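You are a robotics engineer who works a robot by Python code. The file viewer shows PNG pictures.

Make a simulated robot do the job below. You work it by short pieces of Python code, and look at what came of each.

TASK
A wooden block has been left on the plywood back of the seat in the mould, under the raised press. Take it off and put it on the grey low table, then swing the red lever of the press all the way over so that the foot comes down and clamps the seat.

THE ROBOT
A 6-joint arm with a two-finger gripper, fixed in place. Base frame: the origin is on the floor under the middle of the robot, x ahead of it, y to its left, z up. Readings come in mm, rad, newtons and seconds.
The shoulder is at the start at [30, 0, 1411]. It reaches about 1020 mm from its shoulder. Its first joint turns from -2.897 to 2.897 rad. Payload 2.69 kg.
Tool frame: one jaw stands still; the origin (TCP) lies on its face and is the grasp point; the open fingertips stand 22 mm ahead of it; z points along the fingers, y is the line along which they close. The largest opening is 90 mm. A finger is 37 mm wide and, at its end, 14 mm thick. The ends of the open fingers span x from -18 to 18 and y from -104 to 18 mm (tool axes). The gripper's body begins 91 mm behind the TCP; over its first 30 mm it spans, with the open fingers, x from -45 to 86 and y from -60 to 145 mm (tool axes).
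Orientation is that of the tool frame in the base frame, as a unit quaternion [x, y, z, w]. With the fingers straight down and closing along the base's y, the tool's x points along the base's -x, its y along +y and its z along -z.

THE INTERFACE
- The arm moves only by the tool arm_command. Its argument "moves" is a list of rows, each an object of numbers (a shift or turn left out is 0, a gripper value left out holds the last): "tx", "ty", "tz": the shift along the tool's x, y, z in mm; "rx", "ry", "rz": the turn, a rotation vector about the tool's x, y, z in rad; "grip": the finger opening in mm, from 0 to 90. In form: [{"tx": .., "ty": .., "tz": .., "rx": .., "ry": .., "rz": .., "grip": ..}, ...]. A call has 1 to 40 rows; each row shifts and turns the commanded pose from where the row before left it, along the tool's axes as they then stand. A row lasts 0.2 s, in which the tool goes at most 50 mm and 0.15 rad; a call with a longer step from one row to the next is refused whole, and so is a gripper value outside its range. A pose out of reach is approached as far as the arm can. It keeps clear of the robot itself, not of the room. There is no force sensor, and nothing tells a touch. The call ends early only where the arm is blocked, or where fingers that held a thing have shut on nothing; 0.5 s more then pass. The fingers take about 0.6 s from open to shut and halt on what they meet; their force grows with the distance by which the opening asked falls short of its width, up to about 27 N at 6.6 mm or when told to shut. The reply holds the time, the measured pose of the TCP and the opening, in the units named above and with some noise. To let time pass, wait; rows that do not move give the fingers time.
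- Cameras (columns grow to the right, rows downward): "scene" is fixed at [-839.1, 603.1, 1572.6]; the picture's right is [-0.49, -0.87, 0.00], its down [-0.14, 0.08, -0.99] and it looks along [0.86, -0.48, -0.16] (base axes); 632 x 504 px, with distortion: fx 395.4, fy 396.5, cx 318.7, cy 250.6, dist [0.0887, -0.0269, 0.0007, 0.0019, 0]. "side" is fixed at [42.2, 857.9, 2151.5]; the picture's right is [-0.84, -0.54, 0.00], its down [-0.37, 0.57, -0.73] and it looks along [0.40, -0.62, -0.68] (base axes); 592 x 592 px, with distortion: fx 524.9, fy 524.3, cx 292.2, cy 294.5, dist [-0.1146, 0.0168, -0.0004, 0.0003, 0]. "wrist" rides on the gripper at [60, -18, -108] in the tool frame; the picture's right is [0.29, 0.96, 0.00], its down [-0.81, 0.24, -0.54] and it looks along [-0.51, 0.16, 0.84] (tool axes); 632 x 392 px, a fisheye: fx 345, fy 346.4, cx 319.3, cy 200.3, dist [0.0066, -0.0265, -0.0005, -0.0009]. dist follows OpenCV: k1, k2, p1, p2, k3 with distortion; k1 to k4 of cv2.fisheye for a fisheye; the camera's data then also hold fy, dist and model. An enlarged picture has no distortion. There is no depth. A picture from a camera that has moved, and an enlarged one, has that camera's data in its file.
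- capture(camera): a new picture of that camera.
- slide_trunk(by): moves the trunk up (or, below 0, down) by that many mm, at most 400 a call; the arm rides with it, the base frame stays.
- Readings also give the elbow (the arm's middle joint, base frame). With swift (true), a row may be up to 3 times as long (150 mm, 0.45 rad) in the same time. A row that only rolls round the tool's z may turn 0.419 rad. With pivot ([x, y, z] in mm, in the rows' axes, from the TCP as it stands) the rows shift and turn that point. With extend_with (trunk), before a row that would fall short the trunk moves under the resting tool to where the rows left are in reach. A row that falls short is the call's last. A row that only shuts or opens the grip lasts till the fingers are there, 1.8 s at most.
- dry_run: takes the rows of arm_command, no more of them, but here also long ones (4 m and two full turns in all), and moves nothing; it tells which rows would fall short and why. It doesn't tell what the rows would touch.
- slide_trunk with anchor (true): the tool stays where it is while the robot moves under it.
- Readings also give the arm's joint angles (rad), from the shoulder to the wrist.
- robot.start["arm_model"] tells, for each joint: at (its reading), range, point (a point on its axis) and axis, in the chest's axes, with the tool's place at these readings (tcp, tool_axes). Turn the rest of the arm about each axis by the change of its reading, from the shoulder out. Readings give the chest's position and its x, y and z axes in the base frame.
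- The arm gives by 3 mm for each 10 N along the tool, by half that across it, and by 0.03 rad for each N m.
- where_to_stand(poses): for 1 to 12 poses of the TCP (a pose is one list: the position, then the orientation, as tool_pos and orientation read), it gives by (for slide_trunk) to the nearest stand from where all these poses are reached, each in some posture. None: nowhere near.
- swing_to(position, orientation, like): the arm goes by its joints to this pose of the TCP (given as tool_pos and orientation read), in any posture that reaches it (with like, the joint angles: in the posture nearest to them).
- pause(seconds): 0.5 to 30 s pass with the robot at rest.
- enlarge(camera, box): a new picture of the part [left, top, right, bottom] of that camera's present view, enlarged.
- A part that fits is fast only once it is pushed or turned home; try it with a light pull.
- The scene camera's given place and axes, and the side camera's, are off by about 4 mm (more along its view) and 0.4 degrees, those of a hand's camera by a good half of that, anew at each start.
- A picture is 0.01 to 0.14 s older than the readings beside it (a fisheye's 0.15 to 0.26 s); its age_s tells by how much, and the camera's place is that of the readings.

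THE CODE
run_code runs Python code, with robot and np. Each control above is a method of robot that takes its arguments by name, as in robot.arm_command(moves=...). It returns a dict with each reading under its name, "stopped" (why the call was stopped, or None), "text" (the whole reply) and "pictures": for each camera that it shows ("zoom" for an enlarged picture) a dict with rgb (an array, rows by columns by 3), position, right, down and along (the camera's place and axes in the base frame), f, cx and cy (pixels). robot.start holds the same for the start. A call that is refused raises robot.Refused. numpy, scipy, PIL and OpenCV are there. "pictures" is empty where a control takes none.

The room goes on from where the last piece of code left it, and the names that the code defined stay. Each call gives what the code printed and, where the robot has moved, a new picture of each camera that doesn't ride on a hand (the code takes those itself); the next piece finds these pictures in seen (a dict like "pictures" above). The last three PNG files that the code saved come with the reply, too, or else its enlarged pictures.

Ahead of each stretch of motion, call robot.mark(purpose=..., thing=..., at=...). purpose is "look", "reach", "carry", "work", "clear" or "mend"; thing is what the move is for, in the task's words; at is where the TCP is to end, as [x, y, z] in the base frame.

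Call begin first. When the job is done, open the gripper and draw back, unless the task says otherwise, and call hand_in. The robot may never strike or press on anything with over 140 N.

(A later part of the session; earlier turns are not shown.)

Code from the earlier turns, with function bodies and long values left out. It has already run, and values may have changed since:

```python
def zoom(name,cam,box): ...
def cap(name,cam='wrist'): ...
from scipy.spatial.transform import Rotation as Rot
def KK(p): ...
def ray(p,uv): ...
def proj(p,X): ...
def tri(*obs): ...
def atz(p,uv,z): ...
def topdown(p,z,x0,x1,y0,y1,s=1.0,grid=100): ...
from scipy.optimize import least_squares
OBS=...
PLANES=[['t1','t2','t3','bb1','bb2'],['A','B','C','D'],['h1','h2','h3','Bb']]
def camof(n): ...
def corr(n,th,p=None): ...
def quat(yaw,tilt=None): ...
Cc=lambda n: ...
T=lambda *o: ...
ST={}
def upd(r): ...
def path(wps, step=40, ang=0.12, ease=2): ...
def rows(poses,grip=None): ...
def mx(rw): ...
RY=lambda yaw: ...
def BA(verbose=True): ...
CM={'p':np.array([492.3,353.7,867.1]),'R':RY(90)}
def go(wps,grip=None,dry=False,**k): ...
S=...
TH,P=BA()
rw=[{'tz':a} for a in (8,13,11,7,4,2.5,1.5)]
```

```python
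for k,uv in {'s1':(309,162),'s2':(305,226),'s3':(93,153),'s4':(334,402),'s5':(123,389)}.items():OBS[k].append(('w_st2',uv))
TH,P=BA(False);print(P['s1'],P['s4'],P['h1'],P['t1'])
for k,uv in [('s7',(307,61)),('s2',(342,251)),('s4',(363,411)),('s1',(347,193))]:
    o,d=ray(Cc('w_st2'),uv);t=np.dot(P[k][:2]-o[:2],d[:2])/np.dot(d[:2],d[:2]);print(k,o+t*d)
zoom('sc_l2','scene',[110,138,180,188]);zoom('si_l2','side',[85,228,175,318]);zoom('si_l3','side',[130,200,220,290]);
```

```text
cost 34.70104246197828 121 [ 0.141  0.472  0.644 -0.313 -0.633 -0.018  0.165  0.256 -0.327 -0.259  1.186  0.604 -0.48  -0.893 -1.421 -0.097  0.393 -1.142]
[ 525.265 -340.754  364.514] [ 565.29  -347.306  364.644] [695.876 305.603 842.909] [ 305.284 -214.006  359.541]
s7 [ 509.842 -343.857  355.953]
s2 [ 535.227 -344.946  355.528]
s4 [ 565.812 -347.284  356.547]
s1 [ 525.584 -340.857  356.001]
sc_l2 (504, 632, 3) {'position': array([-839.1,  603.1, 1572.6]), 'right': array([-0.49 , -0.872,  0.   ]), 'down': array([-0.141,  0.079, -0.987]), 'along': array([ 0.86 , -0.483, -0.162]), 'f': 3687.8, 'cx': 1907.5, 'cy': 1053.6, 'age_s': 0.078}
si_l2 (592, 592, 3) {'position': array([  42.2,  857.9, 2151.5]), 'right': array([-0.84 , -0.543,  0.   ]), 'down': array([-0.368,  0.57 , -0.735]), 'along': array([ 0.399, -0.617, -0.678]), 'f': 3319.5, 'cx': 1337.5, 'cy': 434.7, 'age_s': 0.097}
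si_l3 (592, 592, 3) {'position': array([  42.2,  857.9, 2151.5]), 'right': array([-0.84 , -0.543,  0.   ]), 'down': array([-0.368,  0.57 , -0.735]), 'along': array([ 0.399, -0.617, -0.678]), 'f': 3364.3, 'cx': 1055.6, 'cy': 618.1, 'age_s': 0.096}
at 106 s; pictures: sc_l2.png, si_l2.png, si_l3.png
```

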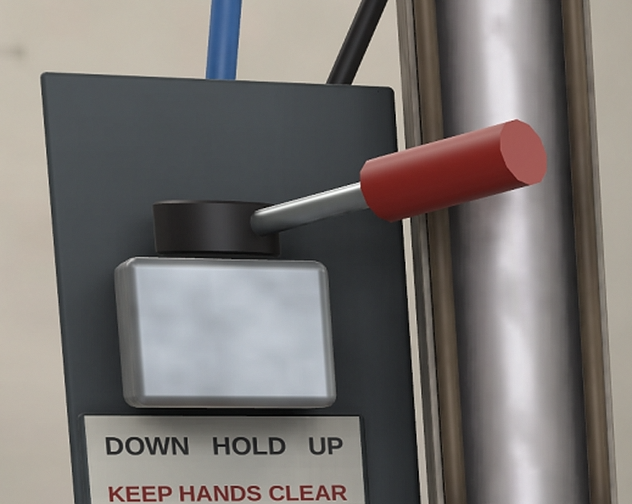

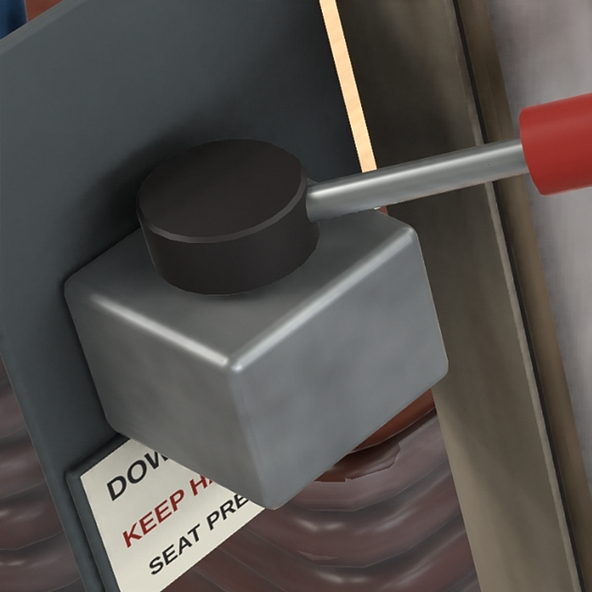

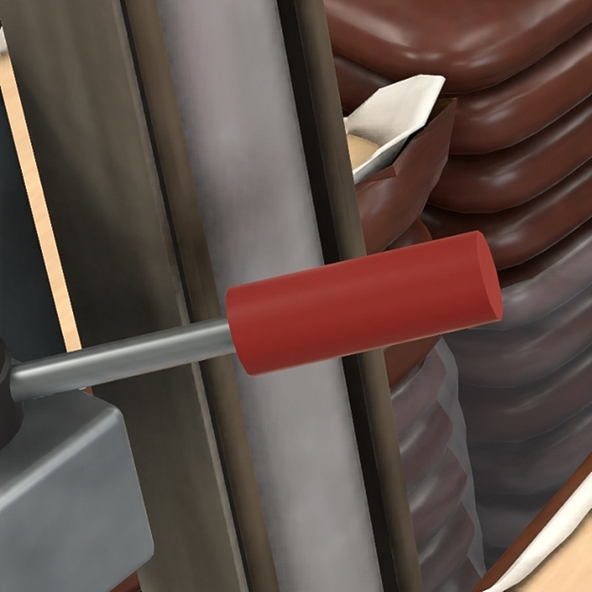

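```python
E=T(('sc_l2',(524,152.5)),('si_l3',(489,276)));S0=T(('sc_l2',(381,190)),('si_l3',(243,331)));H=T(('sc_l2',(215,203)),('si_l2',(221,189)));R0=T(('sc_l2',(260,222)),('si_l2',(312,204)))
print(E,S0,H,R0,sep='\n')
bl=T(('sc_l2',(133,261)),('si_l2',(233,366)));br=T(('sc_l2',(324,264)),('si_l2',(411,230)));bb=T(('sc_l2',(141,404)),('si_l2',(272,505)));print(bl,br,bb)
pl=T(('sc_lever',(128,117)),('si_lever',(13,214)));pr=T(('sc_lever',(368,127)),('si_lever',(234,71)));print(pl,pr)
print('plate normal az',np.degrees(np.arctan2(*(pl[0]-pr[0])[[1,0]]))+90,np.degrees(np.arctan2(*(bl[0]-br[0])[[1,0]]))+90)
d=E[0]-R0[0];print('az',np.degrees(np.arctan2(d[1],d[0]))%360,'el',np.degrees(np.arcsin(d[2]/np.linalg.norm(d))),np.degrees(np.arctan2(*(E[0]-H[0])[[1,0]]))%360,np.linalg.norm((E[0]-H[0])[:2]),np.linalg.norm((S0[0]-H[0])[:2]))
p=Cc('si_l3');print('dia',91/p['f']*np.dot(E[0]-p['position'],p['along']))
print('cyl cap',T(('sc_foot',(240,130)),('si_seat',(250,50))),T(('sc_foot',(390,123)),('si_seat',(296,14))))
print('top plate',T(('scene',(134,71)),('side',(135,113))),T(('scene',(191,78)),('side',(215,73))))
AM=robot.start['arm_model']
def FK(q,cz):
    pts=np.array(AM['point']+[AM['tcp']],float);ax=np.array(AM['axis'],float);A=np.array(AM['tool_axes'],float)
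    for i in range(7):
        if i==2:continue
        R=Rot.from_rotvec(ax[i]/np.linalg.norm(ax[i])*(q[i]-AM['at'][i]))
        pts[i+1:]=pts[i]+R.apply(pts[i+1:]-pts[i]);A=R.apply(A)
        if i<6:ax[i+1:]=R.apply(ax[i+1:])
    return pts+[2.4,-1.7,cz],Rot.from_matrix(A.T)
idx=[0,1,3,4,5,6];rg=np.array(AM['range'])[idx]
def IK(p,R,cz,q0):
    def f(v):
        q=np.zeros(7);q[idx]=v;pts,RR=FK(q,cz);return np.r_[pts[-1]-p,300*(RR.inv()*R).as_rotvec()]
    s=least_squares(f,np.clip(np.array(q0)[idx],rg[:,0]+1e-3,rg[:,1]-1e-3),bounds=(rg[:,0],rg[:,1]));q=np.zeros(7);q[idx]=s.x
    return q,np.linalg.norm(s.fun)
HUB=H[0].copy()
def lever_pose(az,tilt,r=118,z=1663,back=0,side=10):
    a=np.radians(az);u=np.array([np.cos(a),np.sin(a),0]);t=np.radians(tilt)
    zt=-u*np.cos(t)+np.array([0,0,np.sin(t)]);yt=np.cross(-u,[0,0,1]);xt=np.cross(yt,zt)
    return np.array([HUB[0],HUB[1],z])+r*u+side*yt-back*zt,Rot.from_matrix(np.stack([xt,yt,zt],1))
for cz in (1410,1470):
  for tilt in (-10,0,15,30):
    q=np.array([-0.6,-0.3,0,2.0,0,-0.3,0])
    print(cz,tilt)
    for az in (220,200,180,160,140,130):
        q,e=IK(*lever_pose(az,tilt),cz,q);print('  ',az,q.round(2),round(e,1),FK(q,cz)[0][3].round(0))
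```

```text
(array([ 500.335,  387.859, 1666.629]), [0.3, 0.3])
(array([ 545.449,  427.237, 1656.122]), [0.5, 0.5])
(array([ 602.541,  475.186, 1653.026]), [0.3, 0.3])
(array([ 587.206,  462.476, 1646.232]), [0.1, 0.1])
(array([ 574.709,  504.485, 1631.397]), [0.3, 0.3]) (array([ 575.223,  444.549, 1631.592]), [0.6, 0.6]) (array([ 576.69 ,  504.615, 1583.958]), [0.5, 0.5])
(array([ 632.515,  524.522, 1697.179]), [0.7, 0.7]) (array([ 633.549,  410.652, 1697.34 ]), [0.7, 0.7])
plate normal az 180.52037195123086 180.49205916998147
az 220.66030989362625 el 10.099198510785921 220.51128380478283 134.4324928801285 74.55657231669595
dia 21.70519465697794
cyl cap (array([ 574.506,  411.656, 1381.292]), [0.1, 0.1]) (array([ 569.164,  351.79 , 1379.875]), [1.7, 1.7])
top plate (array([ 519.903,  458.93 , 1893.558]), [2.6, 2.6]) (array([ 522.48 ,  301.176, 1895.078]), [0.4, 0.4])
1410 -10
   220 [-0.66 -0.02  0.    2.   -0.15 -0.24 -3.  ] 0.1 [  56.   20. 1817.]
   200 [-0.67 -0.01  0.    1.97 -0.04 -0.18 -3.  ] 107.0 [  57.   21. 1817.]
   180 [-0.67  0.03  0.    1.96  0.09 -0.23 -3.  ] 212.8 [  71.   32. 1815.]
   160 [-1.01  0.36  0.    2.08  0.9  -1.2  -3.  ] 302.0 [ 125.  151. 1777.]
   140 [-1.15  0.54  0.    1.86  1.35 -1.48 -3.  ] 356.4 [ 130.  220. 1738.]
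   130 [-1.17  0.61  0.    1.73  1.53 -1.58 -3.  ] 380.5 [ 133.  243. 1721.]
1410 0
   220 [-0.64  0.01  0.    2.08 -0.15 -0.52 -3.  ] 7.2 [  65.   26. 1816.]
   200 [-0.66  0.01  0.    2.06 -0.03 -0.47 -3.  ] 113.6 [  64.   26. 1816.]
   180 [-0.7   0.08  0.    2.06  0.14 -0.58 -3.  ] 218.6 [  84.   44. 1812.]
   160 [-1.05  0.45  0.    2.06  0.97 -1.45 -3.  ] 297.4 [ 135.  183. 1759.]
   140 [-1.15  0.6   0.    1.85  1.34 -1.65 -3.  ] 355.3 [ 138.  238. 1723.]
   130 [-1.17  0.66  0.    1.72  1.51 -1.73 -3.  ] 382.1 [ 141.  258. 1706.]
1410 15
   220 [-0.62  0.1   0.    2.15 -0.15 -0.94 -3.  ] 18.0 [  96.   47. 1810.]
   200 [-0.67  0.1   0.    2.15  0.01 -0.92 -3.  ] 122.6 [  94.   50. 1810.]
   180 [-0.87  0.33  0.    2.15  0.5  -1.38 -3.  ] 220.5 [ 140.  130. 1781.]
   160 [-1.07  0.56  0.    2.01  1.02 -1.73 -3.  ] 290.2 [ 149.  218. 1733.]
   140 [-1.13  0.69  0.    1.82  1.33 -1.88 -3.  ] 353.8 [ 153.  261. 1699.]
   130 [-1.14  0.74  0.    1.71  1.49 -1.96 -3.  ] 384.0 [ 157.  276. 1682.]
1410 30
   220 [-0.62  0.24  0.    2.15 -0.12 -1.34 -3.  ] 27.4 [ 142.   78. 1795.]
   200 [-0.71  0.28  0.    2.16  0.13 -1.41 -3.  ] 127.8 [ 144.   98. 1790.]
   180 [-0.94  0.5   0.    2.09  0.65 -1.78 -3.  ] 213.6 [ 166.  185. 1747.]
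   160 [-1.06  0.65  0.    1.96  1.04 -1.97 -3.  ] 284.5 [ 167.  242. 1708.]
   140 [-1.09  0.74  0.    1.81  1.29 -2.01 -3.  ] 354.0 [ 169.  267. 1685.]
   130 [-1.1   0.76  0.    1.73  1.4  -2.01 -3.  ] 388.9 [ 172.  275. 1676.]
1470 -10
   220 [-0.65  0.04  0.    2.1  -0.15 -0.4  -3.  ] 4.6 [  75.   33. 1874.]
   200 [-0.67  0.04  0.    2.09  0.   -0.36 -3.  ] 107.6 [  75.   35. 1874.]
   180 [-0.73  0.13  0.    2.12  0.26 -0.57 -3.  ] 207.8 [  99.   61. 1868.]
   160 [-1.07  0.46  0.    2.08  1.03 -1.31 -3.  ] 277.4 [ 133.  189. 1817.]
   140 [-1.16  0.61  0.    1.86  1.4  -1.5  -3.  ] 330.9 [ 135.  242. 1781.]
   130 [-1.18  0.67  0.    1.72  1.57 -1.58 -3.  ] 355.5 [ 138.  261. 1764.]
1470 0
   220 [-0.63  0.08  0.    2.17 -0.16 -0.69 -3.  ] 12.1 [  90.   43. 1871.]
   200 [-0.68  0.09  0.    2.17  0.02 -0.67 -3.  ] 113.8 [  89.   47. 1871.]
   180 [-0.87  0.3   0.    2.2   0.51 -1.14 -3.  ] 208.3 [ 131.  120. 1847.]
   160 [-1.1   0.54  0.    2.06  1.07 -1.52 -3.  ] 272.1 [ 141.  215. 1799.]
   140 [-1.16  0.67  0.    1.84  1.4  -1.66 -3.  ] 330.0 [ 143.  259. 1764.]
   130 [-1.17  0.73  0.    1.71  1.56 -1.73 -3.  ] 357.3 [ 146.  276. 1747.]
1470 15
   220 [-0.61  0.2   0.    2.22 -0.15 -1.11 -3.  ] 23.3 [ 128.   69. 1860.]
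   200 [-0.72  0.24  0.    2.23  0.13 -1.17 -3.  ] 120.2 [ 131.   87. 1856.]
   180 [-0.98  0.49  0.    2.17  0.71 -1.61 -3.  ] 199.8 [ 156.  187. 1810.]
   160 [-1.1   0.65  0.    2.01  1.1  -1.78 -3.  ] 264.6 [ 155.  245. 1771.]
   140 [-1.14  0.76  0.    1.81  1.39 -1.89 -3.  ] 328.7 [ 158.  280. 1737.]
   130 [-1.15  0.81  0.    1.69  1.54 -1.96 -3.  ] 359.4 [ 162.  293. 1721.]
1470 30
   220 [-0.62  0.36  0.    2.19 -0.1  -1.5  -3.  ] 31.9 [ 176.  104. 1837.]
   200 [-0.8   0.44  0.    2.19  0.3  -1.65 -3.  ] 119.1 [ 176.  149. 1821.]
   180 [-0.99  0.62  0.    2.1   0.78 -1.89 -3.  ] 190.7 [ 176.  223. 1779.]
   160 [-1.08  0.74  0.    1.96  1.11 -2.01 -3.  ] 259.0 [ 172.  267. 1744.]
   140 [-1.11  0.8   0.    1.8   1.34 -2.01 -3.  ] 329.7 [ 173.  286. 1724.]
   130 [-1.11  0.83  0.    1.72  1.45 -2.01 -3.  ] 365.2 [ 176.  292. 1715.]
at 106 s; pictures: none, as the robot has not moved
```

```python
def lever_pose(az,tilt,r=116,z=1663,back=0,side=10.5):
    a=np.radians(az);u=np.array([np.cos(a),np.sin(a),0]);t=np.radians(tilt)
    zt=-u*np.cos(t)+np.array([0,0,np.sin(t)]);yt=np.cross(u,[0,0,1]);xt=np.cross(yt,zt)
    return np.array([HUB[0],HUB[1],z])+r*u+side*yt-back*zt,Rot.from_matrix(np.stack([xt,yt,zt],1))
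for cz in (1410,1470):
  for tilt in (0,15,25,35):
    q=np.array([-0.6,-0.3,0,2.0,0,-0.3,0])
    print(cz,tilt)
    q,e=IK(*lever_pose(220.5,tilt,back=80),cz,q);print('   pre',q.round(2),round(e,1))
    for az in (220.5,200,180,160,140,135,130):
        q,e=IK(*lever_pose(az,tilt),cz,q);print('  ',az,q.round(2),round(e,1),FK(q,cz)[0][3].round(0))
```

```text
1410 0
   pre [-0.71 -0.18  0.    2.28  0.   -0.53 -0.  ] 0.0
   220.5 [-0.71  0.02  0.    2.08  0.   -0.52 -0.  ] 0.0 [  65.   29. 1816.]
   200 [-1.    0.12  0.    1.96  1.   -0.8  -0.83] 0.0 [  78.   73. 1809.]
   180 [-1.15  0.35  0.    1.64  1.39 -1.19 -1.12] 0.0 [ 102.  159. 1779.]
   160 [-1.19  0.66  0.    1.13  1.56 -1.54 -1.35] 0.0 [ 134.  259. 1707.]
   140 [-1.17  1.16  0.    0.2   1.5  -1.81 -1.79] 24.5 [ 183.  356. 1537.]
   135 [-1.16  1.17  0.    0.2   1.48 -1.84 -1.79] 46.7 [ 187.  356. 1532.]
   130 [-1.15  1.18  0.    0.2   1.47 -1.87 -1.78] 68.5 [ 191.  355. 1528.]
1410 15
   pre [-0.71 -0.03  0.    2.38  0.   -1.05 -0.  ] 0.0
   220.5 [-0.71  0.11  0.    2.15  0.   -0.95 -0.  ] 0.0 [  94.   54. 1809.]
   200 [-0.99  0.2   0.    2.03  0.7  -1.1  -0.55] 0.0 [  97.  100. 1800.]
   180 [-1.14  0.41  0.    1.72  1.11 -1.36 -0.9 ] 0.0 [ 114.  179. 1767.]
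   160 [-1.18  0.69  0.    1.24  1.31 -1.62 -1.21] 0.0 [ 141.  267. 1697.]
   140 [-1.15  1.23  0.    0.2   1.26 -1.78 -1.78] 9.3 [ 191.  361. 1508.]
   135 [-1.14  1.24  0.    0.2   1.25 -1.82 -1.8 ] 31.2 [ 195.  360. 1504.]
   130 [-1.13  1.25  0.    0.2   1.23 -1.85 -1.82] 52.7 [ 199.  359. 1501.]
1410 25
   pre [-0.71  0.12  0.    2.39  0.   -1.38 -0.  ] 0.0
   220.5 [-0.71  0.2   0.    2.16  0.   -1.22 -0.  ] 0.0 [ 122.   78. 1800.]
   200 [-0.97  0.28  0.    2.04  0.57 -1.32 -0.45] 0.0 [ 116.  124. 1789.]
   180 [-1.11  0.47  0.    1.74  0.95 -1.5  -0.8 ] 0.0 [ 127.  196. 1755.]
   160 [-1.16  0.73  0.    1.29  1.15 -1.7  -1.14] 0.0 [ 151.  273. 1687.]
   140 [-1.13  1.25  0.    0.26  1.11 -1.78 -1.74] 0.0 [ 198.  360. 1501.]
   135 [-1.13  1.29  0.    0.2   1.09 -1.8  -1.8 ] 20.9 [ 203.  361. 1487.]
   130 [-1.11  1.29  0.    0.2   1.07 -1.83 -1.83] 41.7 [ 208.  359. 1483.]
1410 35
   pre [-0.71  0.28  0.    2.35  0.   -1.68 -0.  ] 0.0
   220.5 [-0.71  0.31  0.    2.13  0.   -1.47 -0.  ] 0.0 [ 152.  104. 1786.]
   200 [-0.94  0.37  0.    2.02  0.48 -1.53 -0.39] 0.0 [ 139.  149. 1774.]
   180 [-1.08  0.54  0.    1.74  0.81 -1.65 -0.74] 0.0 [ 144.  212. 1739.]
   160 [-1.12  0.77  0.    1.31  0.99 -1.78 -1.09] 0.0 [ 164.  279. 1675.]
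   140 [-1.11  1.16  0.    0.55  0.97 -1.84 -1.6 ] 0.0 [ 203.  346. 1537.]
   135 [-1.1   1.33  0.    0.2   0.93 -1.78 -1.79] 11.0 [ 214.  359. 1470.]
   130 [-1.09  1.33  0.    0.2   0.91 -1.8  -1.83] 30.7 [ 218.  357. 1467.]
1470 0
   pre [-0.71 -0.1   0.    2.38  0.   -0.71 -0.  ] 0.0
   220.5 [-0.71  0.09  0.    2.17  0.   -0.69 -0.  ] 0.0 [  88.   49. 1871.]
   200 [-1.    0.19  0.    2.05  0.89 -0.89 -0.66] 0.0 [  92.   96. 1862.]
   180 [-1.15  0.4   0.    1.73  1.34 -1.22 -0.97] 0.0 [ 110.  177. 1829.]
   160 [-1.19  0.69  0.    1.24  1.56 -1.54 -1.21] 0.0 [ 138.  268. 1758.]
   140 [-1.16  1.23  0.    0.2   1.53 -1.84 -1.72] 11.4 [ 187.  363. 1569.]
   135 [-1.16  1.24  0.    0.2   1.51 -1.87 -1.71] 34.0 [ 191.  362. 1565.]
   130 [-1.15  1.25  0.    0.2   1.5  -1.9  -1.71] 56.2 [ 195.  361. 1562.]
1470 15
   pre [-0.71  0.1   0.    2.45  0.   -1.24 -0.  ] 0.0
   220.5 [-0.71  0.21  0.    2.22  0.   -1.12 -0.  ] 0.0 [ 124.   80. 1859.]
   200 [-0.99  0.29  0.    2.09  0.66 -1.22 -0.45] 0.0 [ 116.  129. 1847.]
   180 [-1.14  0.48  0.    1.78  1.09 -1.42 -0.78] 0.0 [ 125.  202. 1811.]
   160 [-1.18  0.75  0.    1.31  1.32 -1.65 -1.09] 0.0 [ 147.  281. 1742.]
   140 [-1.15  1.27  0.    0.27  1.29 -1.83 -1.67] 0.0 [ 193.  365. 1551.]
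   135 [-1.14  1.31  0.    0.2   1.27 -1.86 -1.72] 21.9 [ 198.  365. 1536.]
   130 [-1.13  1.32  0.    0.2   1.25 -1.89 -1.74] 43.8 [ 202.  364. 1533.]
1470 25
   pre [-0.71  0.27  0.    2.44  0.   -1.57  0.  ] 0.0
   220.5 [-0.71  0.31  0.    2.21  0.   -1.39 -0.  ] 0.0 [ 154.  106. 1844.]
   200 [-0.97  0.38  0.    2.09  0.56 -1.44 -0.37] 0.0 [ 138.  155. 1832.]
   180 [-1.11  0.55  0.    1.79  0.95 -1.58 -0.7 ] 0.0 [ 140.  221. 1795.]
   160 [-1.16  0.79  0.    1.34  1.17 -1.75 -1.03] 0.0 [ 158.  289. 1728.]
   140 [-1.14  1.2   0.    0.52  1.16 -1.87 -1.54] 0.0 [ 196.  355. 1580.]
   135 [-1.12  1.36  0.    0.2   1.11 -1.85 -1.73] 13.8 [ 205.  365. 1517.]
   130 [-1.11  1.37  0.    0.2   1.09 -1.87 -1.76] 34.9 [ 209.  363. 1515.]
1470 35
   pre [-0.71  0.44  0.    2.37  0.   -1.85  0.  ] 0.0
   220.5 [-0.71  0.42  0.    2.17  0.   -1.63  0.  ] 0.0 [ 184.  132. 1824.]
   200 [-0.94  0.48  0.    2.05  0.48 -1.65 -0.32] 0.0 [ 162.  180. 1812.]
   180 [-1.08  0.63  0.    1.77  0.82 -1.73 -0.65] 0.0 [ 158.  237. 1776.]
   160 [-1.12  0.84  0.    1.35  1.01 -1.84 -1.  ] 0.0 [ 172.  296. 1712.]
   140 [-1.11  1.19  0.    0.64  1.01 -1.91 -1.49] 0.0 [ 205.  350. 1584.]
   135 [-1.1   1.4   0.    0.2   0.94 -1.83 -1.73] 5.9 [ 216.  362. 1499.]
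   130 [-1.09  1.41  0.    0.2   0.93 -1.86 -1.77] 25.9 [ 219.  360. 1498.]
at 106 s; pictures: none, as the robot has not moved
```

```python
upd(robot.arm_command(moves=[{'tz':2.5}]));CM['p']-=[0,0,2.5]
robot.mark(purpose='clear',thing='wooden block',at=[625,-209,800])
upd(robot.arm_command(moves=[{'grip':90},{'ty':5,'tz':-3},{'ty':1,'tz':-15}]));CM['p']+=[0,6,18]
cap('w8')
upd(robot.slide_trunk(by=400));CM['p']+=[0,0,400]
cap('w9');zoom('si_p3','side',[280,370,380,470]);
```

```text
None | 110.5 [623.3, -213.7, 383.2] [0.0, 1.0, 0.0, 0.001] 74.7 [0.346, 1.695, 0.0, 0.894, 0.002, 0.548, -0.344] [403.4, -137.8, 924.6] [-79.0, 461.0]
None | 112.2 [627.1, -207.0, 399.3] [0.0, 1.0, 0.0, 0.001] 90.1 [0.335, 1.649, 0.0, 0.953, 0.002, 0.534, -0.335] [408.3, -132.5, 942.1] [-79.0, 461.0]
w8 {'position': array([ 565.2, -224.7,  506. ]), 'right': array([-0.285,  0.959,  0.001]), 'down': array([0.808, 0.24 , 0.537]), 'along': array([ 0.515,  0.154, -0.843])}
None | 118.2 [624.7, -207.7, 796.1] [0.001, 1.0, 0.001, 0.001] 90.1 [0.335, 1.641, 0.0, 0.967, 0.003, 0.527, -0.335] [409.5, -131.1, 1336.8] [-479.0, 61.0]
w9 {'position': array([ 564.6, -224.6,  905.5]), 'right': array([-0.286,  0.958,  0.002]), 'down': array([0.808, 0.24 , 0.538]), 'along': array([ 0.515,  0.156, -0.843])}
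si_p3 (592, 592, 3) {'position': array([  42.2,  857.9, 2151.5]), 'right': array([-0.84 , -0.543,  0.   ]), 'down': array([-0.368,  0.57 , -0.735]), 'along': array([ 0.399, -0.617, -0.678]), 'f': 3020.9, 'cx': 74.7, 'cy': -436.4, 'age_s': 0.088}
at 120 s; pictures: scene, side, w8.png, w9.png, si_p3.png
```

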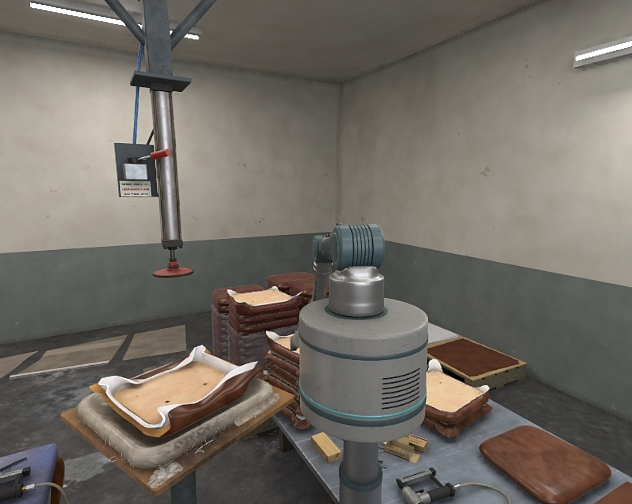

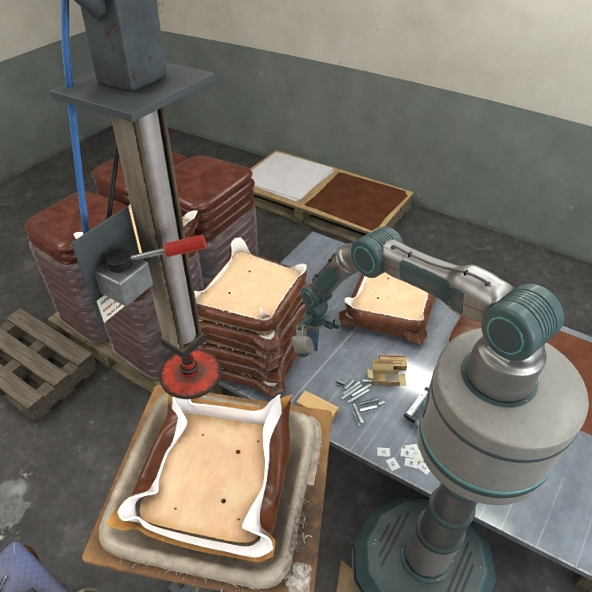

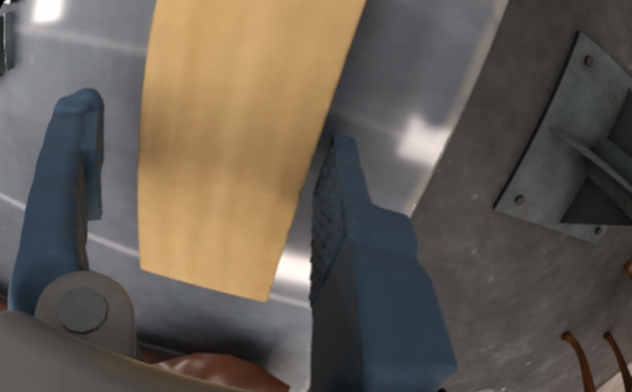

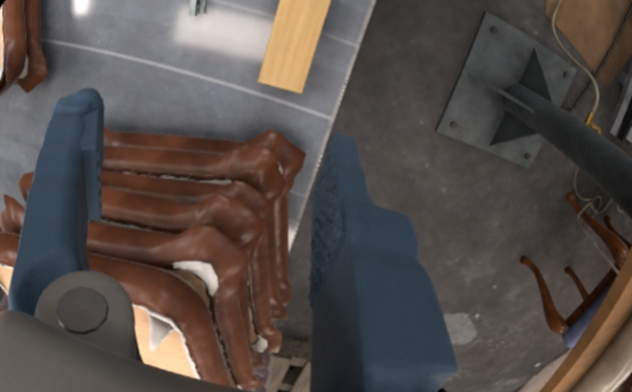

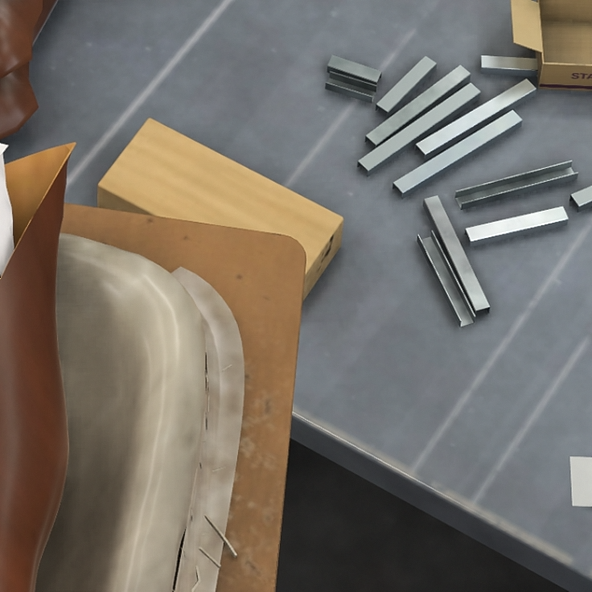

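```python
TILT=22
q0=np.array(ST['r']['joint angles']);cz=ST['r']['chest position'][2]
pre=lever_pose(220.5,TILT,back=75,side=17)
q0,e0=IK(CM['p'],CM['R'],cz,q0)
q1,e=IK(*pre,cz,np.array([-0.7,0.1,0,2.3,0,-1.3,0]));print(q0,q1,e0,e,pre[0])
def qs(s):
    a=1-(1-s)**1.25;b=s**1.5
    q=q0+(q1-q0)*a;q[0]=q0[0]+(q1[0]-q0[0])*b
    q[3]=q0[3]+(q1[3]-q0[3])*(1-(1-s)**2.2)
    return q
ss=np.linspace(0,1,400);F=[FK(qs(s),cz) for s in ss]
c=np.r_[0,np.cumsum([max(np.linalg.norm(b[0][-1]-a[0][-1])/47,(a[1].inv()*b[1]).magnitude()/0.13) for a,b in zip(F[:-1],F[1:])])]
n=int(np.ceil(c[-1]+2));w=np.array([min(1,(i+1)/3,(n-i)/3) for i in range(n)]);t=np.cumsum(w)/w.sum()*c[-1]
ps=[(CM['p'],CM['R'])]
for a in np.interp(t,c,ss):
    pts,R=FK(qs(a),cz);ps.append((pts[-1],R))
    body=pts[-1]+R.apply([[0,0,22],[0,145,-91],[45,145,-91],[-45,145,-91],[0,-104,22]])
    print(pts[-1].round(0),qs(a).round(2),np.linalg.norm(body[:,:2]-[603,383],axis=1).min().round(0),np.linalg.norm(body-E[0],axis=1).min().round(0))
ps[-1]=pre
rw=rows(ps);rw[3]['grip']=38
print(mx(rw));print(robot.dry_run(moves=rw)['text'])
```

```text
[ 0.337  1.655  0.     0.94   0.001  0.548 -0.338] [-0.729  0.074  0.     2.38   0.022 -1.267 -0.013] 6.084656291646493e-13 1.1066800587267385e-11 [ 450.416  367.616 1634.905]
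[ 627. -206.  814.] [ 0.33  1.6   0.    1.03  0.    0.48 -0.33] 444.0 890.0
[ 632. -196.  843.] [ 0.31  1.5   0.    1.17  0.    0.37 -0.31] 432.0 864.0
[ 640. -176.  885.] [ 0.28  1.38  0.    1.35  0.    0.23 -0.28] 411.0 823.0
[ 647. -154.  925.] [ 0.24  1.28  0.    1.49  0.01  0.11 -0.26] 387.0 778.0
[ 654. -130.  965.] [ 0.2   1.18  0.    1.61  0.01  0.   -0.24] 363.0 732.0
[ 660. -105. 1004.] [ 0.16  1.09  0.    1.72  0.01 -0.1  -0.22] 338.0 686.0
[ 665.  -79. 1043.] [ 0.12  1.01  0.    1.81  0.01 -0.2  -0.2 ] 312.0 640.0
[ 669.  -52. 1081.] [ 0.08  0.93  0.    1.89  0.01 -0.28 -0.19] 285.0 594.0
[ 671.  -25. 1119.] [ 0.04  0.86  0.    1.96  0.01 -0.37 -0.17] 258.0 549.0
[ 672.    3. 1157.] [-0.01  0.79  0.    2.03  0.01 -0.45 -0.16] 230.0 504.0
[ 670.   32. 1194.] [-0.05  0.72  0.    2.08  0.01 -0.53 -0.15] 204.0 460.0
[ 667.   60. 1231.] [-0.1   0.66  0.    2.13  0.01 -0.6  -0.13] 179.0 416.0
[ 662.   89. 1268.] [-0.14  0.59  0.    2.18  0.01 -0.67 -0.12] 156.0 373.0
[ 655.  118. 1305.] [-0.19  0.54  0.    2.22  0.02 -0.74 -0.11] 138.0 331.0
[ 645.  146. 1341.] [-0.24  0.48  0.    2.25  0.02 -0.8  -0.1 ] 126.0 291.0
[ 634.  174. 1377.] [-0.29  0.43  0.    2.28  0.02 -0.86 -0.09] 122.0 252.0
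[ 619.  201. 1412.] [-0.34  0.37  0.    2.3   0.02 -0.92 -0.07] 129.0 216.0
[ 603.  228. 1447.] [-0.39  0.32  0.    2.32  0.02 -0.98 -0.06] 144.0 186.0
[ 583.  253. 1482.] [-0.44  0.28  0.    2.34  0.02 -1.04 -0.05] 121.0 162.0
[ 562.  277. 1515.] [-0.49  0.23  0.    2.36  0.02 -1.09 -0.05] 98.0 150.0
[ 538.  301. 1548.] [-0.54  0.19  0.    2.37  0.02 -1.14 -0.04] 85.0 149.0
[ 511.  323. 1580.] [-0.6   0.14  0.    2.37  0.02 -1.19 -0.03] 88.0 101.0
[ 482.  344. 1610.] [-0.66  0.11  0.    2.38  0.02 -1.23 -0.02] 107.0 59.0
[ 461.  359. 1628.] [-0.7   0.08  0.    2.38  0.02 -1.26 -0.02] 110.0 42.0
[ 450.  368. 1635.] [-0.73  0.07  0.    2.38  0.02 -1.27 -0.01] 107.0 42.0
(25, np.float64(46.930687039021635), np.float64(0.1003443349167963))
every row is in reach
at 124 s; pictures: scene, side
```

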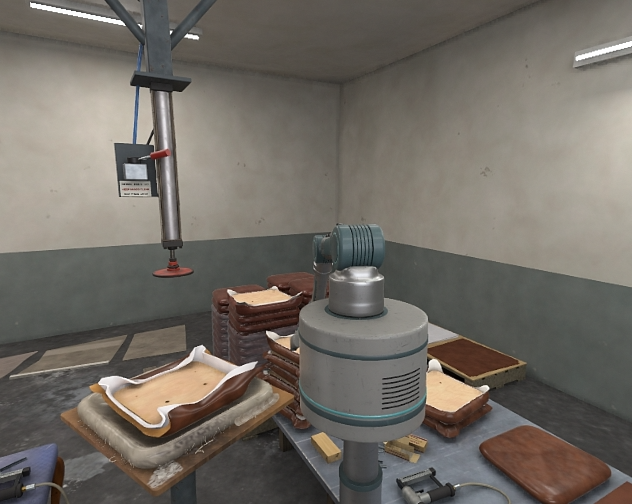

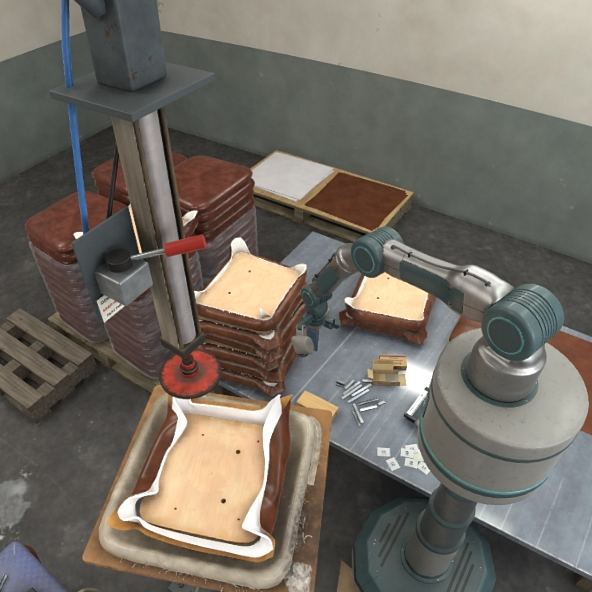

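```python
def qs(s):
    a=1-(1-s)**1.6;b=s**1.8
    q=q0+(q1-q0)*a;q[0]=q0[0]+(q1[0]-q0[0])*b
    q[3]=q0[3]+(q1[3]-q0[3])*(1-(1-s)**2.9)+0.1*np.sin(np.pi*s**1.8)
    return q
F=[FK(qs(s),cz) for s in ss]
c=np.r_[0,np.cumsum([max(np.linalg.norm(b[0][-1]-a[0][-1])/47,(a[1].inv()*b[1]).magnitude()/0.13) for a,b in zip(F[:-1],F[1:])])]
n=int(np.ceil(c[-1]+2));w=np.array([min(1,(i+1)/3,(n-i)/3) for i in range(n)]);t=np.cumsum(w)/w.sum()*c[-1]
ps=[(CM['p'],CM['R'])];cl=[];cl2=[]
for a in np.interp(t,c,ss):
    pts,R=FK(qs(a),cz);ps.append((pts[-1],R))
    body=pts[-1]+R.apply([[0,18,22],[0,145,-91],[45,145,-91],[-45,145,-91],[0,-54,22]])
    cl.append(np.linalg.norm(body[:,:2]-[603,383],axis=1).min());cl2.append(np.linalg.norm(body-E[0],axis=1).min())
ps[-1]=pre
rw=rows(ps);rw[10]['grip']=38
txt=robot.dry_run(moves=rw)['text'];print(mx(rw),txt,np.round(cl),min(cl2),max(qs(s)[3] for s in ss))
if txt.startswith('every') and min(cl)>100:
    robot.mark(purpose='reach',thing='red lever of the press',at=[float(v) for v in lever_pose(220.5,TILT)[0]])
    upd(robot.arm_command(moves=rw));CM['p'],CM['R']=pre
    print('err',ST['p']-CM['p'],(CM['R'].inv()*ST['R']).as_rotvec())
    cap('w10');zoom('si_l4','side',[140,190,290,320]);zoom('w_l4','wrist',[200,60,360,200])
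```

```text
(25, np.float64(46.80695769814135), np.float64(0.10286722938210058)) every row is in reach [445. 439. 425. 410. 393. 374. 354. 331. 308. 284. 260. 238. 218. 201. 188. 181. 180. 183. 154. 129. 112. 109. 112. 109. 111.] 46.72841163842647 2.452953968037699
None | 134.9 [451.6, 369.2, 1632.9] [-0.191, 0.525, 0.289, 0.777] 37.6 [-0.73, 0.079, 0.0, 2.379, 0.024, -1.276, -0.01] [84.1, 48.1, 1810.4] [-479.0, 61.0]
err [ 1.184  1.584 -2.005] [ 0.002 -0.001  0.006]
w10 {'position': array([ 405. ,  306.5, 1536.7]), 'right': array([-0.539,  0.8  , -0.262]), 'down': array([-0.767, -0.337,  0.546]), 'along': array([0.349, 0.495, 0.796])}
si_l4 (592, 592, 3) {'position': array([  42.2,  857.9, 2151.5]), 'right': array([-0.84 , -0.543,  0.   ]), 'down': array([-0.368,  0.57 , -0.735]), 'along': array([ 0.399, -0.617, -0.678]), 'f': 2041.0, 'cx': 600.6, 'cy': 452.1, 'age_s': 0.072}
w_l4 (632, 632, 3) {'position': array([ 404.9,  306.5, 1536.7]), 'right': array([-0.539,  0.8  , -0.262]), 'down': array([-0.767, -0.338,  0.546]), 'along': array([0.349, 0.495, 0.796]), 'f': 1243.1, 'cx': 475.8, 'cy': 594.9, 'age_s': 0.25}
at 137 s; pictures: scene, side, w10.png, si_l4.png, w_l4.png
```

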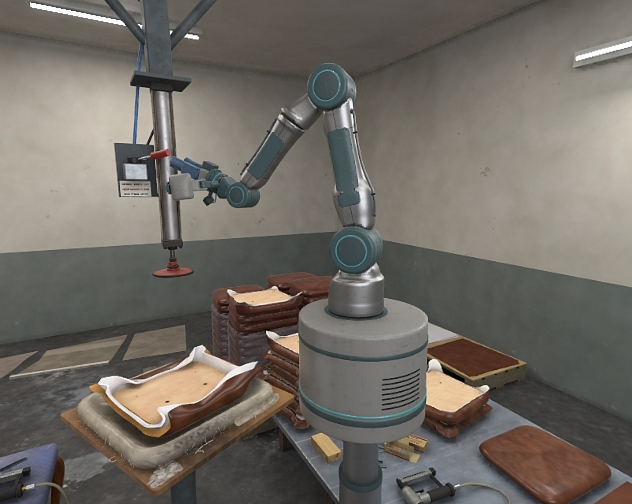

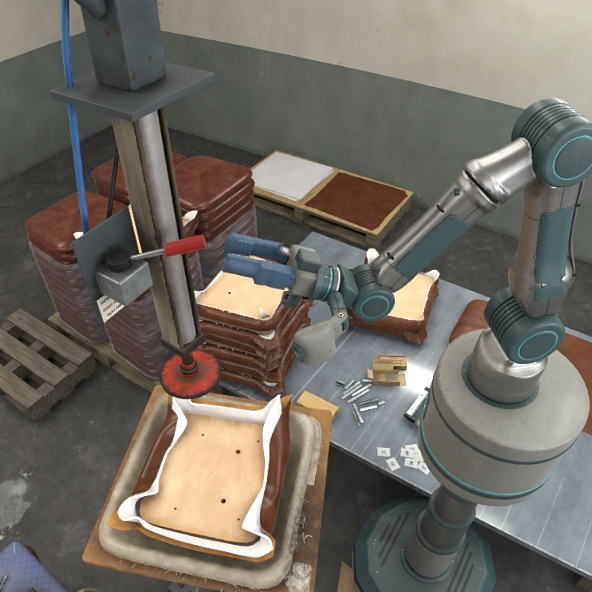

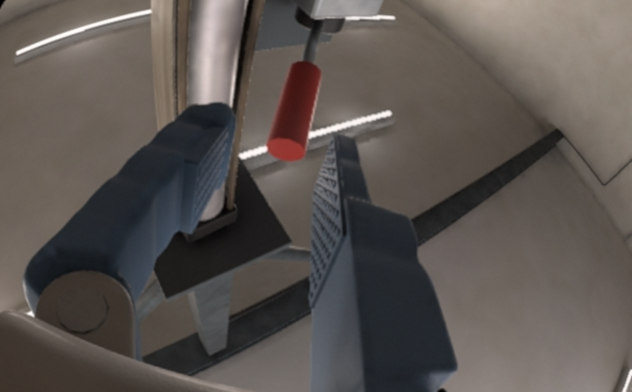

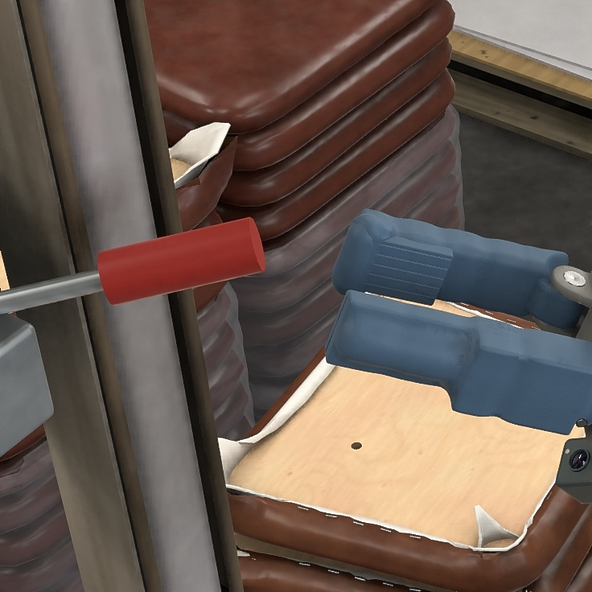

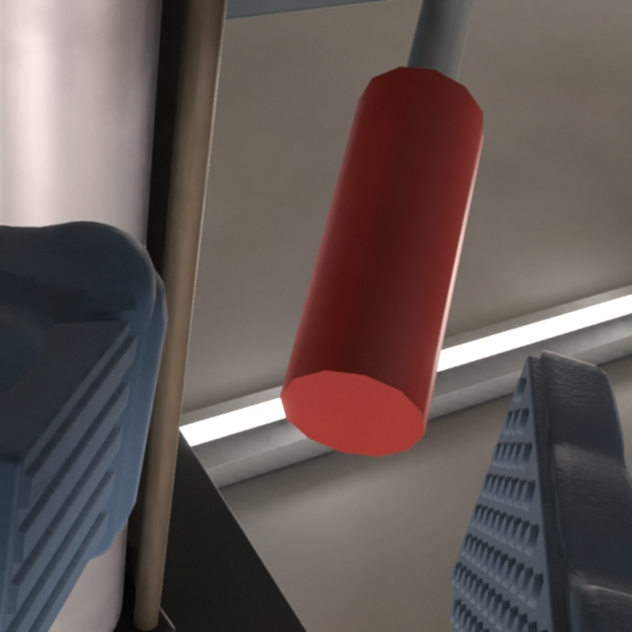

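```python
OBS['lev_end']=[('sc_l2',(524,152.5)),('si_l3',(489,276)),('w_l4',(353.5,413.5))]
OBS['lev_s']=[('sc_l2',(381,190)),('si_l3',(243,331)),('w_l4',(421.5,112))]
OBS['hub']=[('sc_l2',(215,203)),('si_l2',(221,189))]
TH,P=BA(False);print(P['lev_end'],P['lev_s'],P['hub'])
HUB=P['hub'].copy();d=P['lev_end']-HUB;AZ0=np.degrees(np.arctan2(d[1],d[0]))%360;print(AZ0,np.linalg.norm(d[:2]))
for k in('lev_end','lev_s','hub'):print(k,ST['R'].inv().apply(P[k]-ST['p']),CM['R'].inv().apply(P[k]-CM['p']))
def LP(az,lag=0,side=11,back=0,r=117):
    a=np.radians(az);g=np.array([HUB[0]+r*np.cos(a),HUB[1]+r*np.sin(a),1663.5])
    R=lever_pose(az+lag,TILT)[1]
    return g+R.apply([0,side,-back]),R
for end,lagm in ((140.5,0),(140.5,6),(136,8),(133,10)):
    azs=np.linspace(AZ0,end,20)
    ps=[(CM['p'],CM['R']),LP(AZ0,side=15)]+[LP(a,lagm*(AZ0-a)/(AZ0-end)) for a in azs]
    print(end,lagm,robot.dry_run(moves=rows(ps))['text'])
```

```text
cost 42.255706854844966 126 [ 0.047  0.351  0.454 -0.306 -0.557 -0.005  0.441  0.647 -0.484 -0.088  1.202  0.934 -0.67  -0.976 -1.533 -0.115  0.365 -0.927]
[ 498.425  388.529 1667.349] [ 544.518  427.031 1656.622] [ 601.38   475.343 1653.539]
220.13851515332044 134.6714396313235
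lev_end [-13.952 -15.524  57.596] [-11.318 -15.277  58.596]
lev_s [ 18.529 -16.304 109.233] [ 21.124 -15.935 110.258]
hub [ 49.395 -16.579 177.233] [ 51.934 -16.127 178.285]
140.5 0 every row is in reach
140.5 6 every row is in reach
136 8 every row is in reach
133 10 every row is in reach
at 142 s; pictures: scene, side
```

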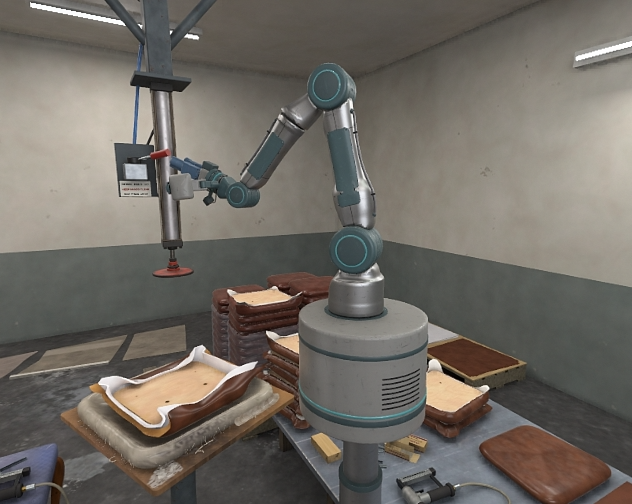

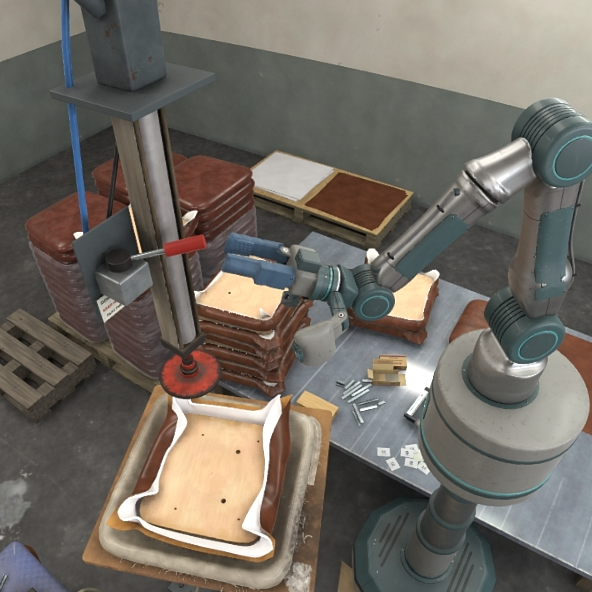

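```python
go([LP(AZ0,side=16.5,back=35),LP(AZ0,side=15)],step=19,ease=1)
cap('w11');zoom('si_l5','side',[100,200,250,320]);
```

```text
(5, np.float64(18.4353513164305), np.float64(0.003006059367525593))
None | 147.9 [501.9, 411.3, 1664.8] [-0.188, 0.526, 0.284, 0.779] 37.6 [-0.73, 0.155, 0.0, 2.166, 0.035, -1.14, -0.023] [106.3, 67.2, 1803.2] [-479.0, 61.0]
err [-0.365 -0.088  1.3  ] [ 0.007 -0.001  0.003]
w11 {'position': array([ 455.8,  348.1, 1568.5]), 'right': array([-0.534,  0.804, -0.261]), 'down': array([-0.768, -0.331,  0.549]), 'along': array([0.355, 0.493, 0.794])}
si_l5 (592, 592, 3) {'position': array([  42.2,  857.9, 2151.5]), 'right': array([-0.84 , -0.543,  0.   ]), 'down': array([-0.368,  0.57 , -0.735]), 'along': array([ 0.399, -0.617, -0.678]), 'f': 2020.9, 'cx': 754.6, 'cy': 431.6, 'age_s': 0.08}
at 149 s; pictures: scene, side, w11.png, si_l5.png
```

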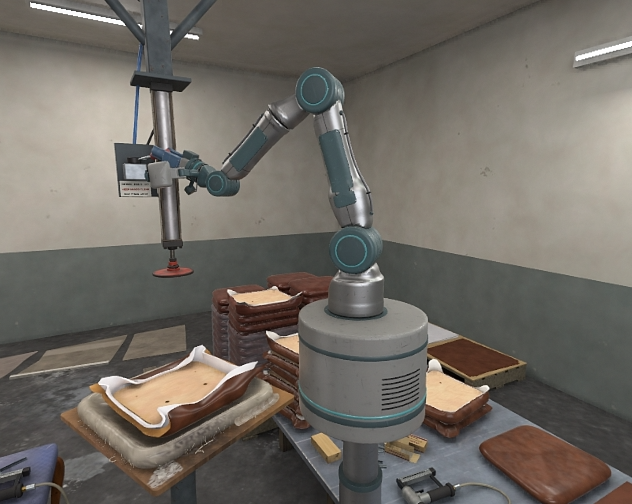

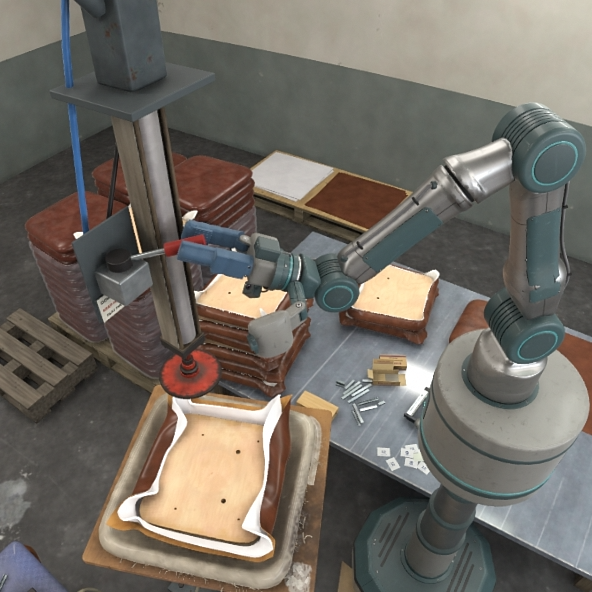

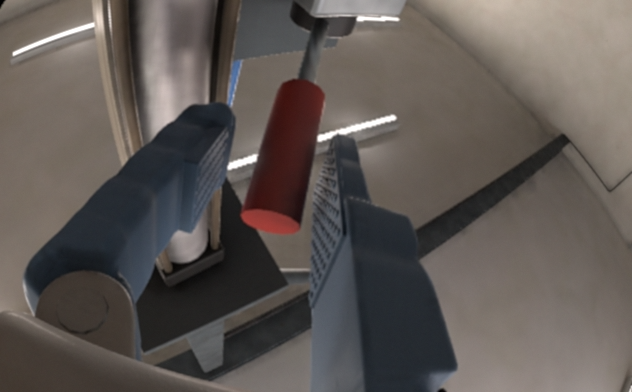

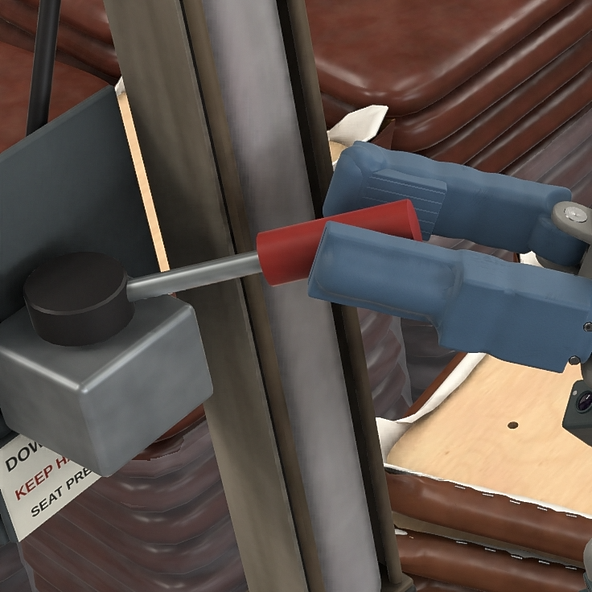

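```python
g=LP(AZ0,side=11.5)
rw=rows([(CM['p'],CM['R']),g],grip=0)+[{'grip':0}]
upd(robot.arm_command(moves=rw));CM['p'],CM['R']=g
cap('w12')
if 15<ST['r']['gripper_width']<28:
    END=140.5;n=19;w=np.array([min(1,(i+1)/3,(n-i)/4) for i in range(n)]);t=np.cumsum(w)/w.sum()
    ps=[g]+[LP(AZ0+(END-AZ0)*a,3*a,side=11.5) for a in t]
    robot.mark(purpose='work',thing='red lever of the press',at=[float(v) for v in ps[-1][0]])
    upd(robot.arm_command(moves=rows(ps)));CM['p'],CM['R']=ps[-1]
    print('err',CM['R'].inv().apply(ST['p']-CM['p']),(CM['R'].inv()*ST['R']).as_rotvec())
    cap('w13');zoom('si_l6','side',[50,220,200,370])
```

```text
None | 154.3 [506.1, 409.0, 1664.3] [-0.188, 0.526, 0.283, 0.78] 21.0 [-0.721, 0.157, 0.0, 2.162, 0.028, -1.136, -0.017] [109.1, 67.9, 1805.2] [-479.0, 61.0]
w12 {'position': array([ 457.6,  344.8, 1569.2]), 'right': array([-0.532,  0.805, -0.263]), 'down': array([-0.769, -0.329,  0.548]), 'along': array([0.355, 0.493, 0.794])}
None | 159.3 [516.6, 556.6, 1664.9] [0.183, 0.535, -0.269, 0.78] 21.0 [-1.148, 1.103, 0.0, 0.506, 1.197, -1.808, -1.621] [183.8, 346.5, 1556.1] [-479.0, 61.0]
err [-1.165 -2.734  0.854] [ 0.023  0.015 -0.012]
w13 {'position': array([ 443.2,  591. , 1568.4]), 'right': array([ 0.671,  0.691, -0.27 ]), 'down': array([-0.476,  0.68 ,  0.558]), 'along': array([ 0.569, -0.246,  0.785])}
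si_l6 (592, 592, 3) {'position': array([  42.2,  857.9, 2151.5]), 'right': array([-0.84 , -0.543,  0.   ]), 'down': array([-0.368,  0.57 , -0.735]), 'along': array([ 0.399, -0.617, -0.678]), 'f': 1984.2, 'cx': 941.7, 'cy': 293.7, 'age_s': 0.066}
at 161 s; pictures: scene, side, w12.png, w13.png, si_l6.png
```

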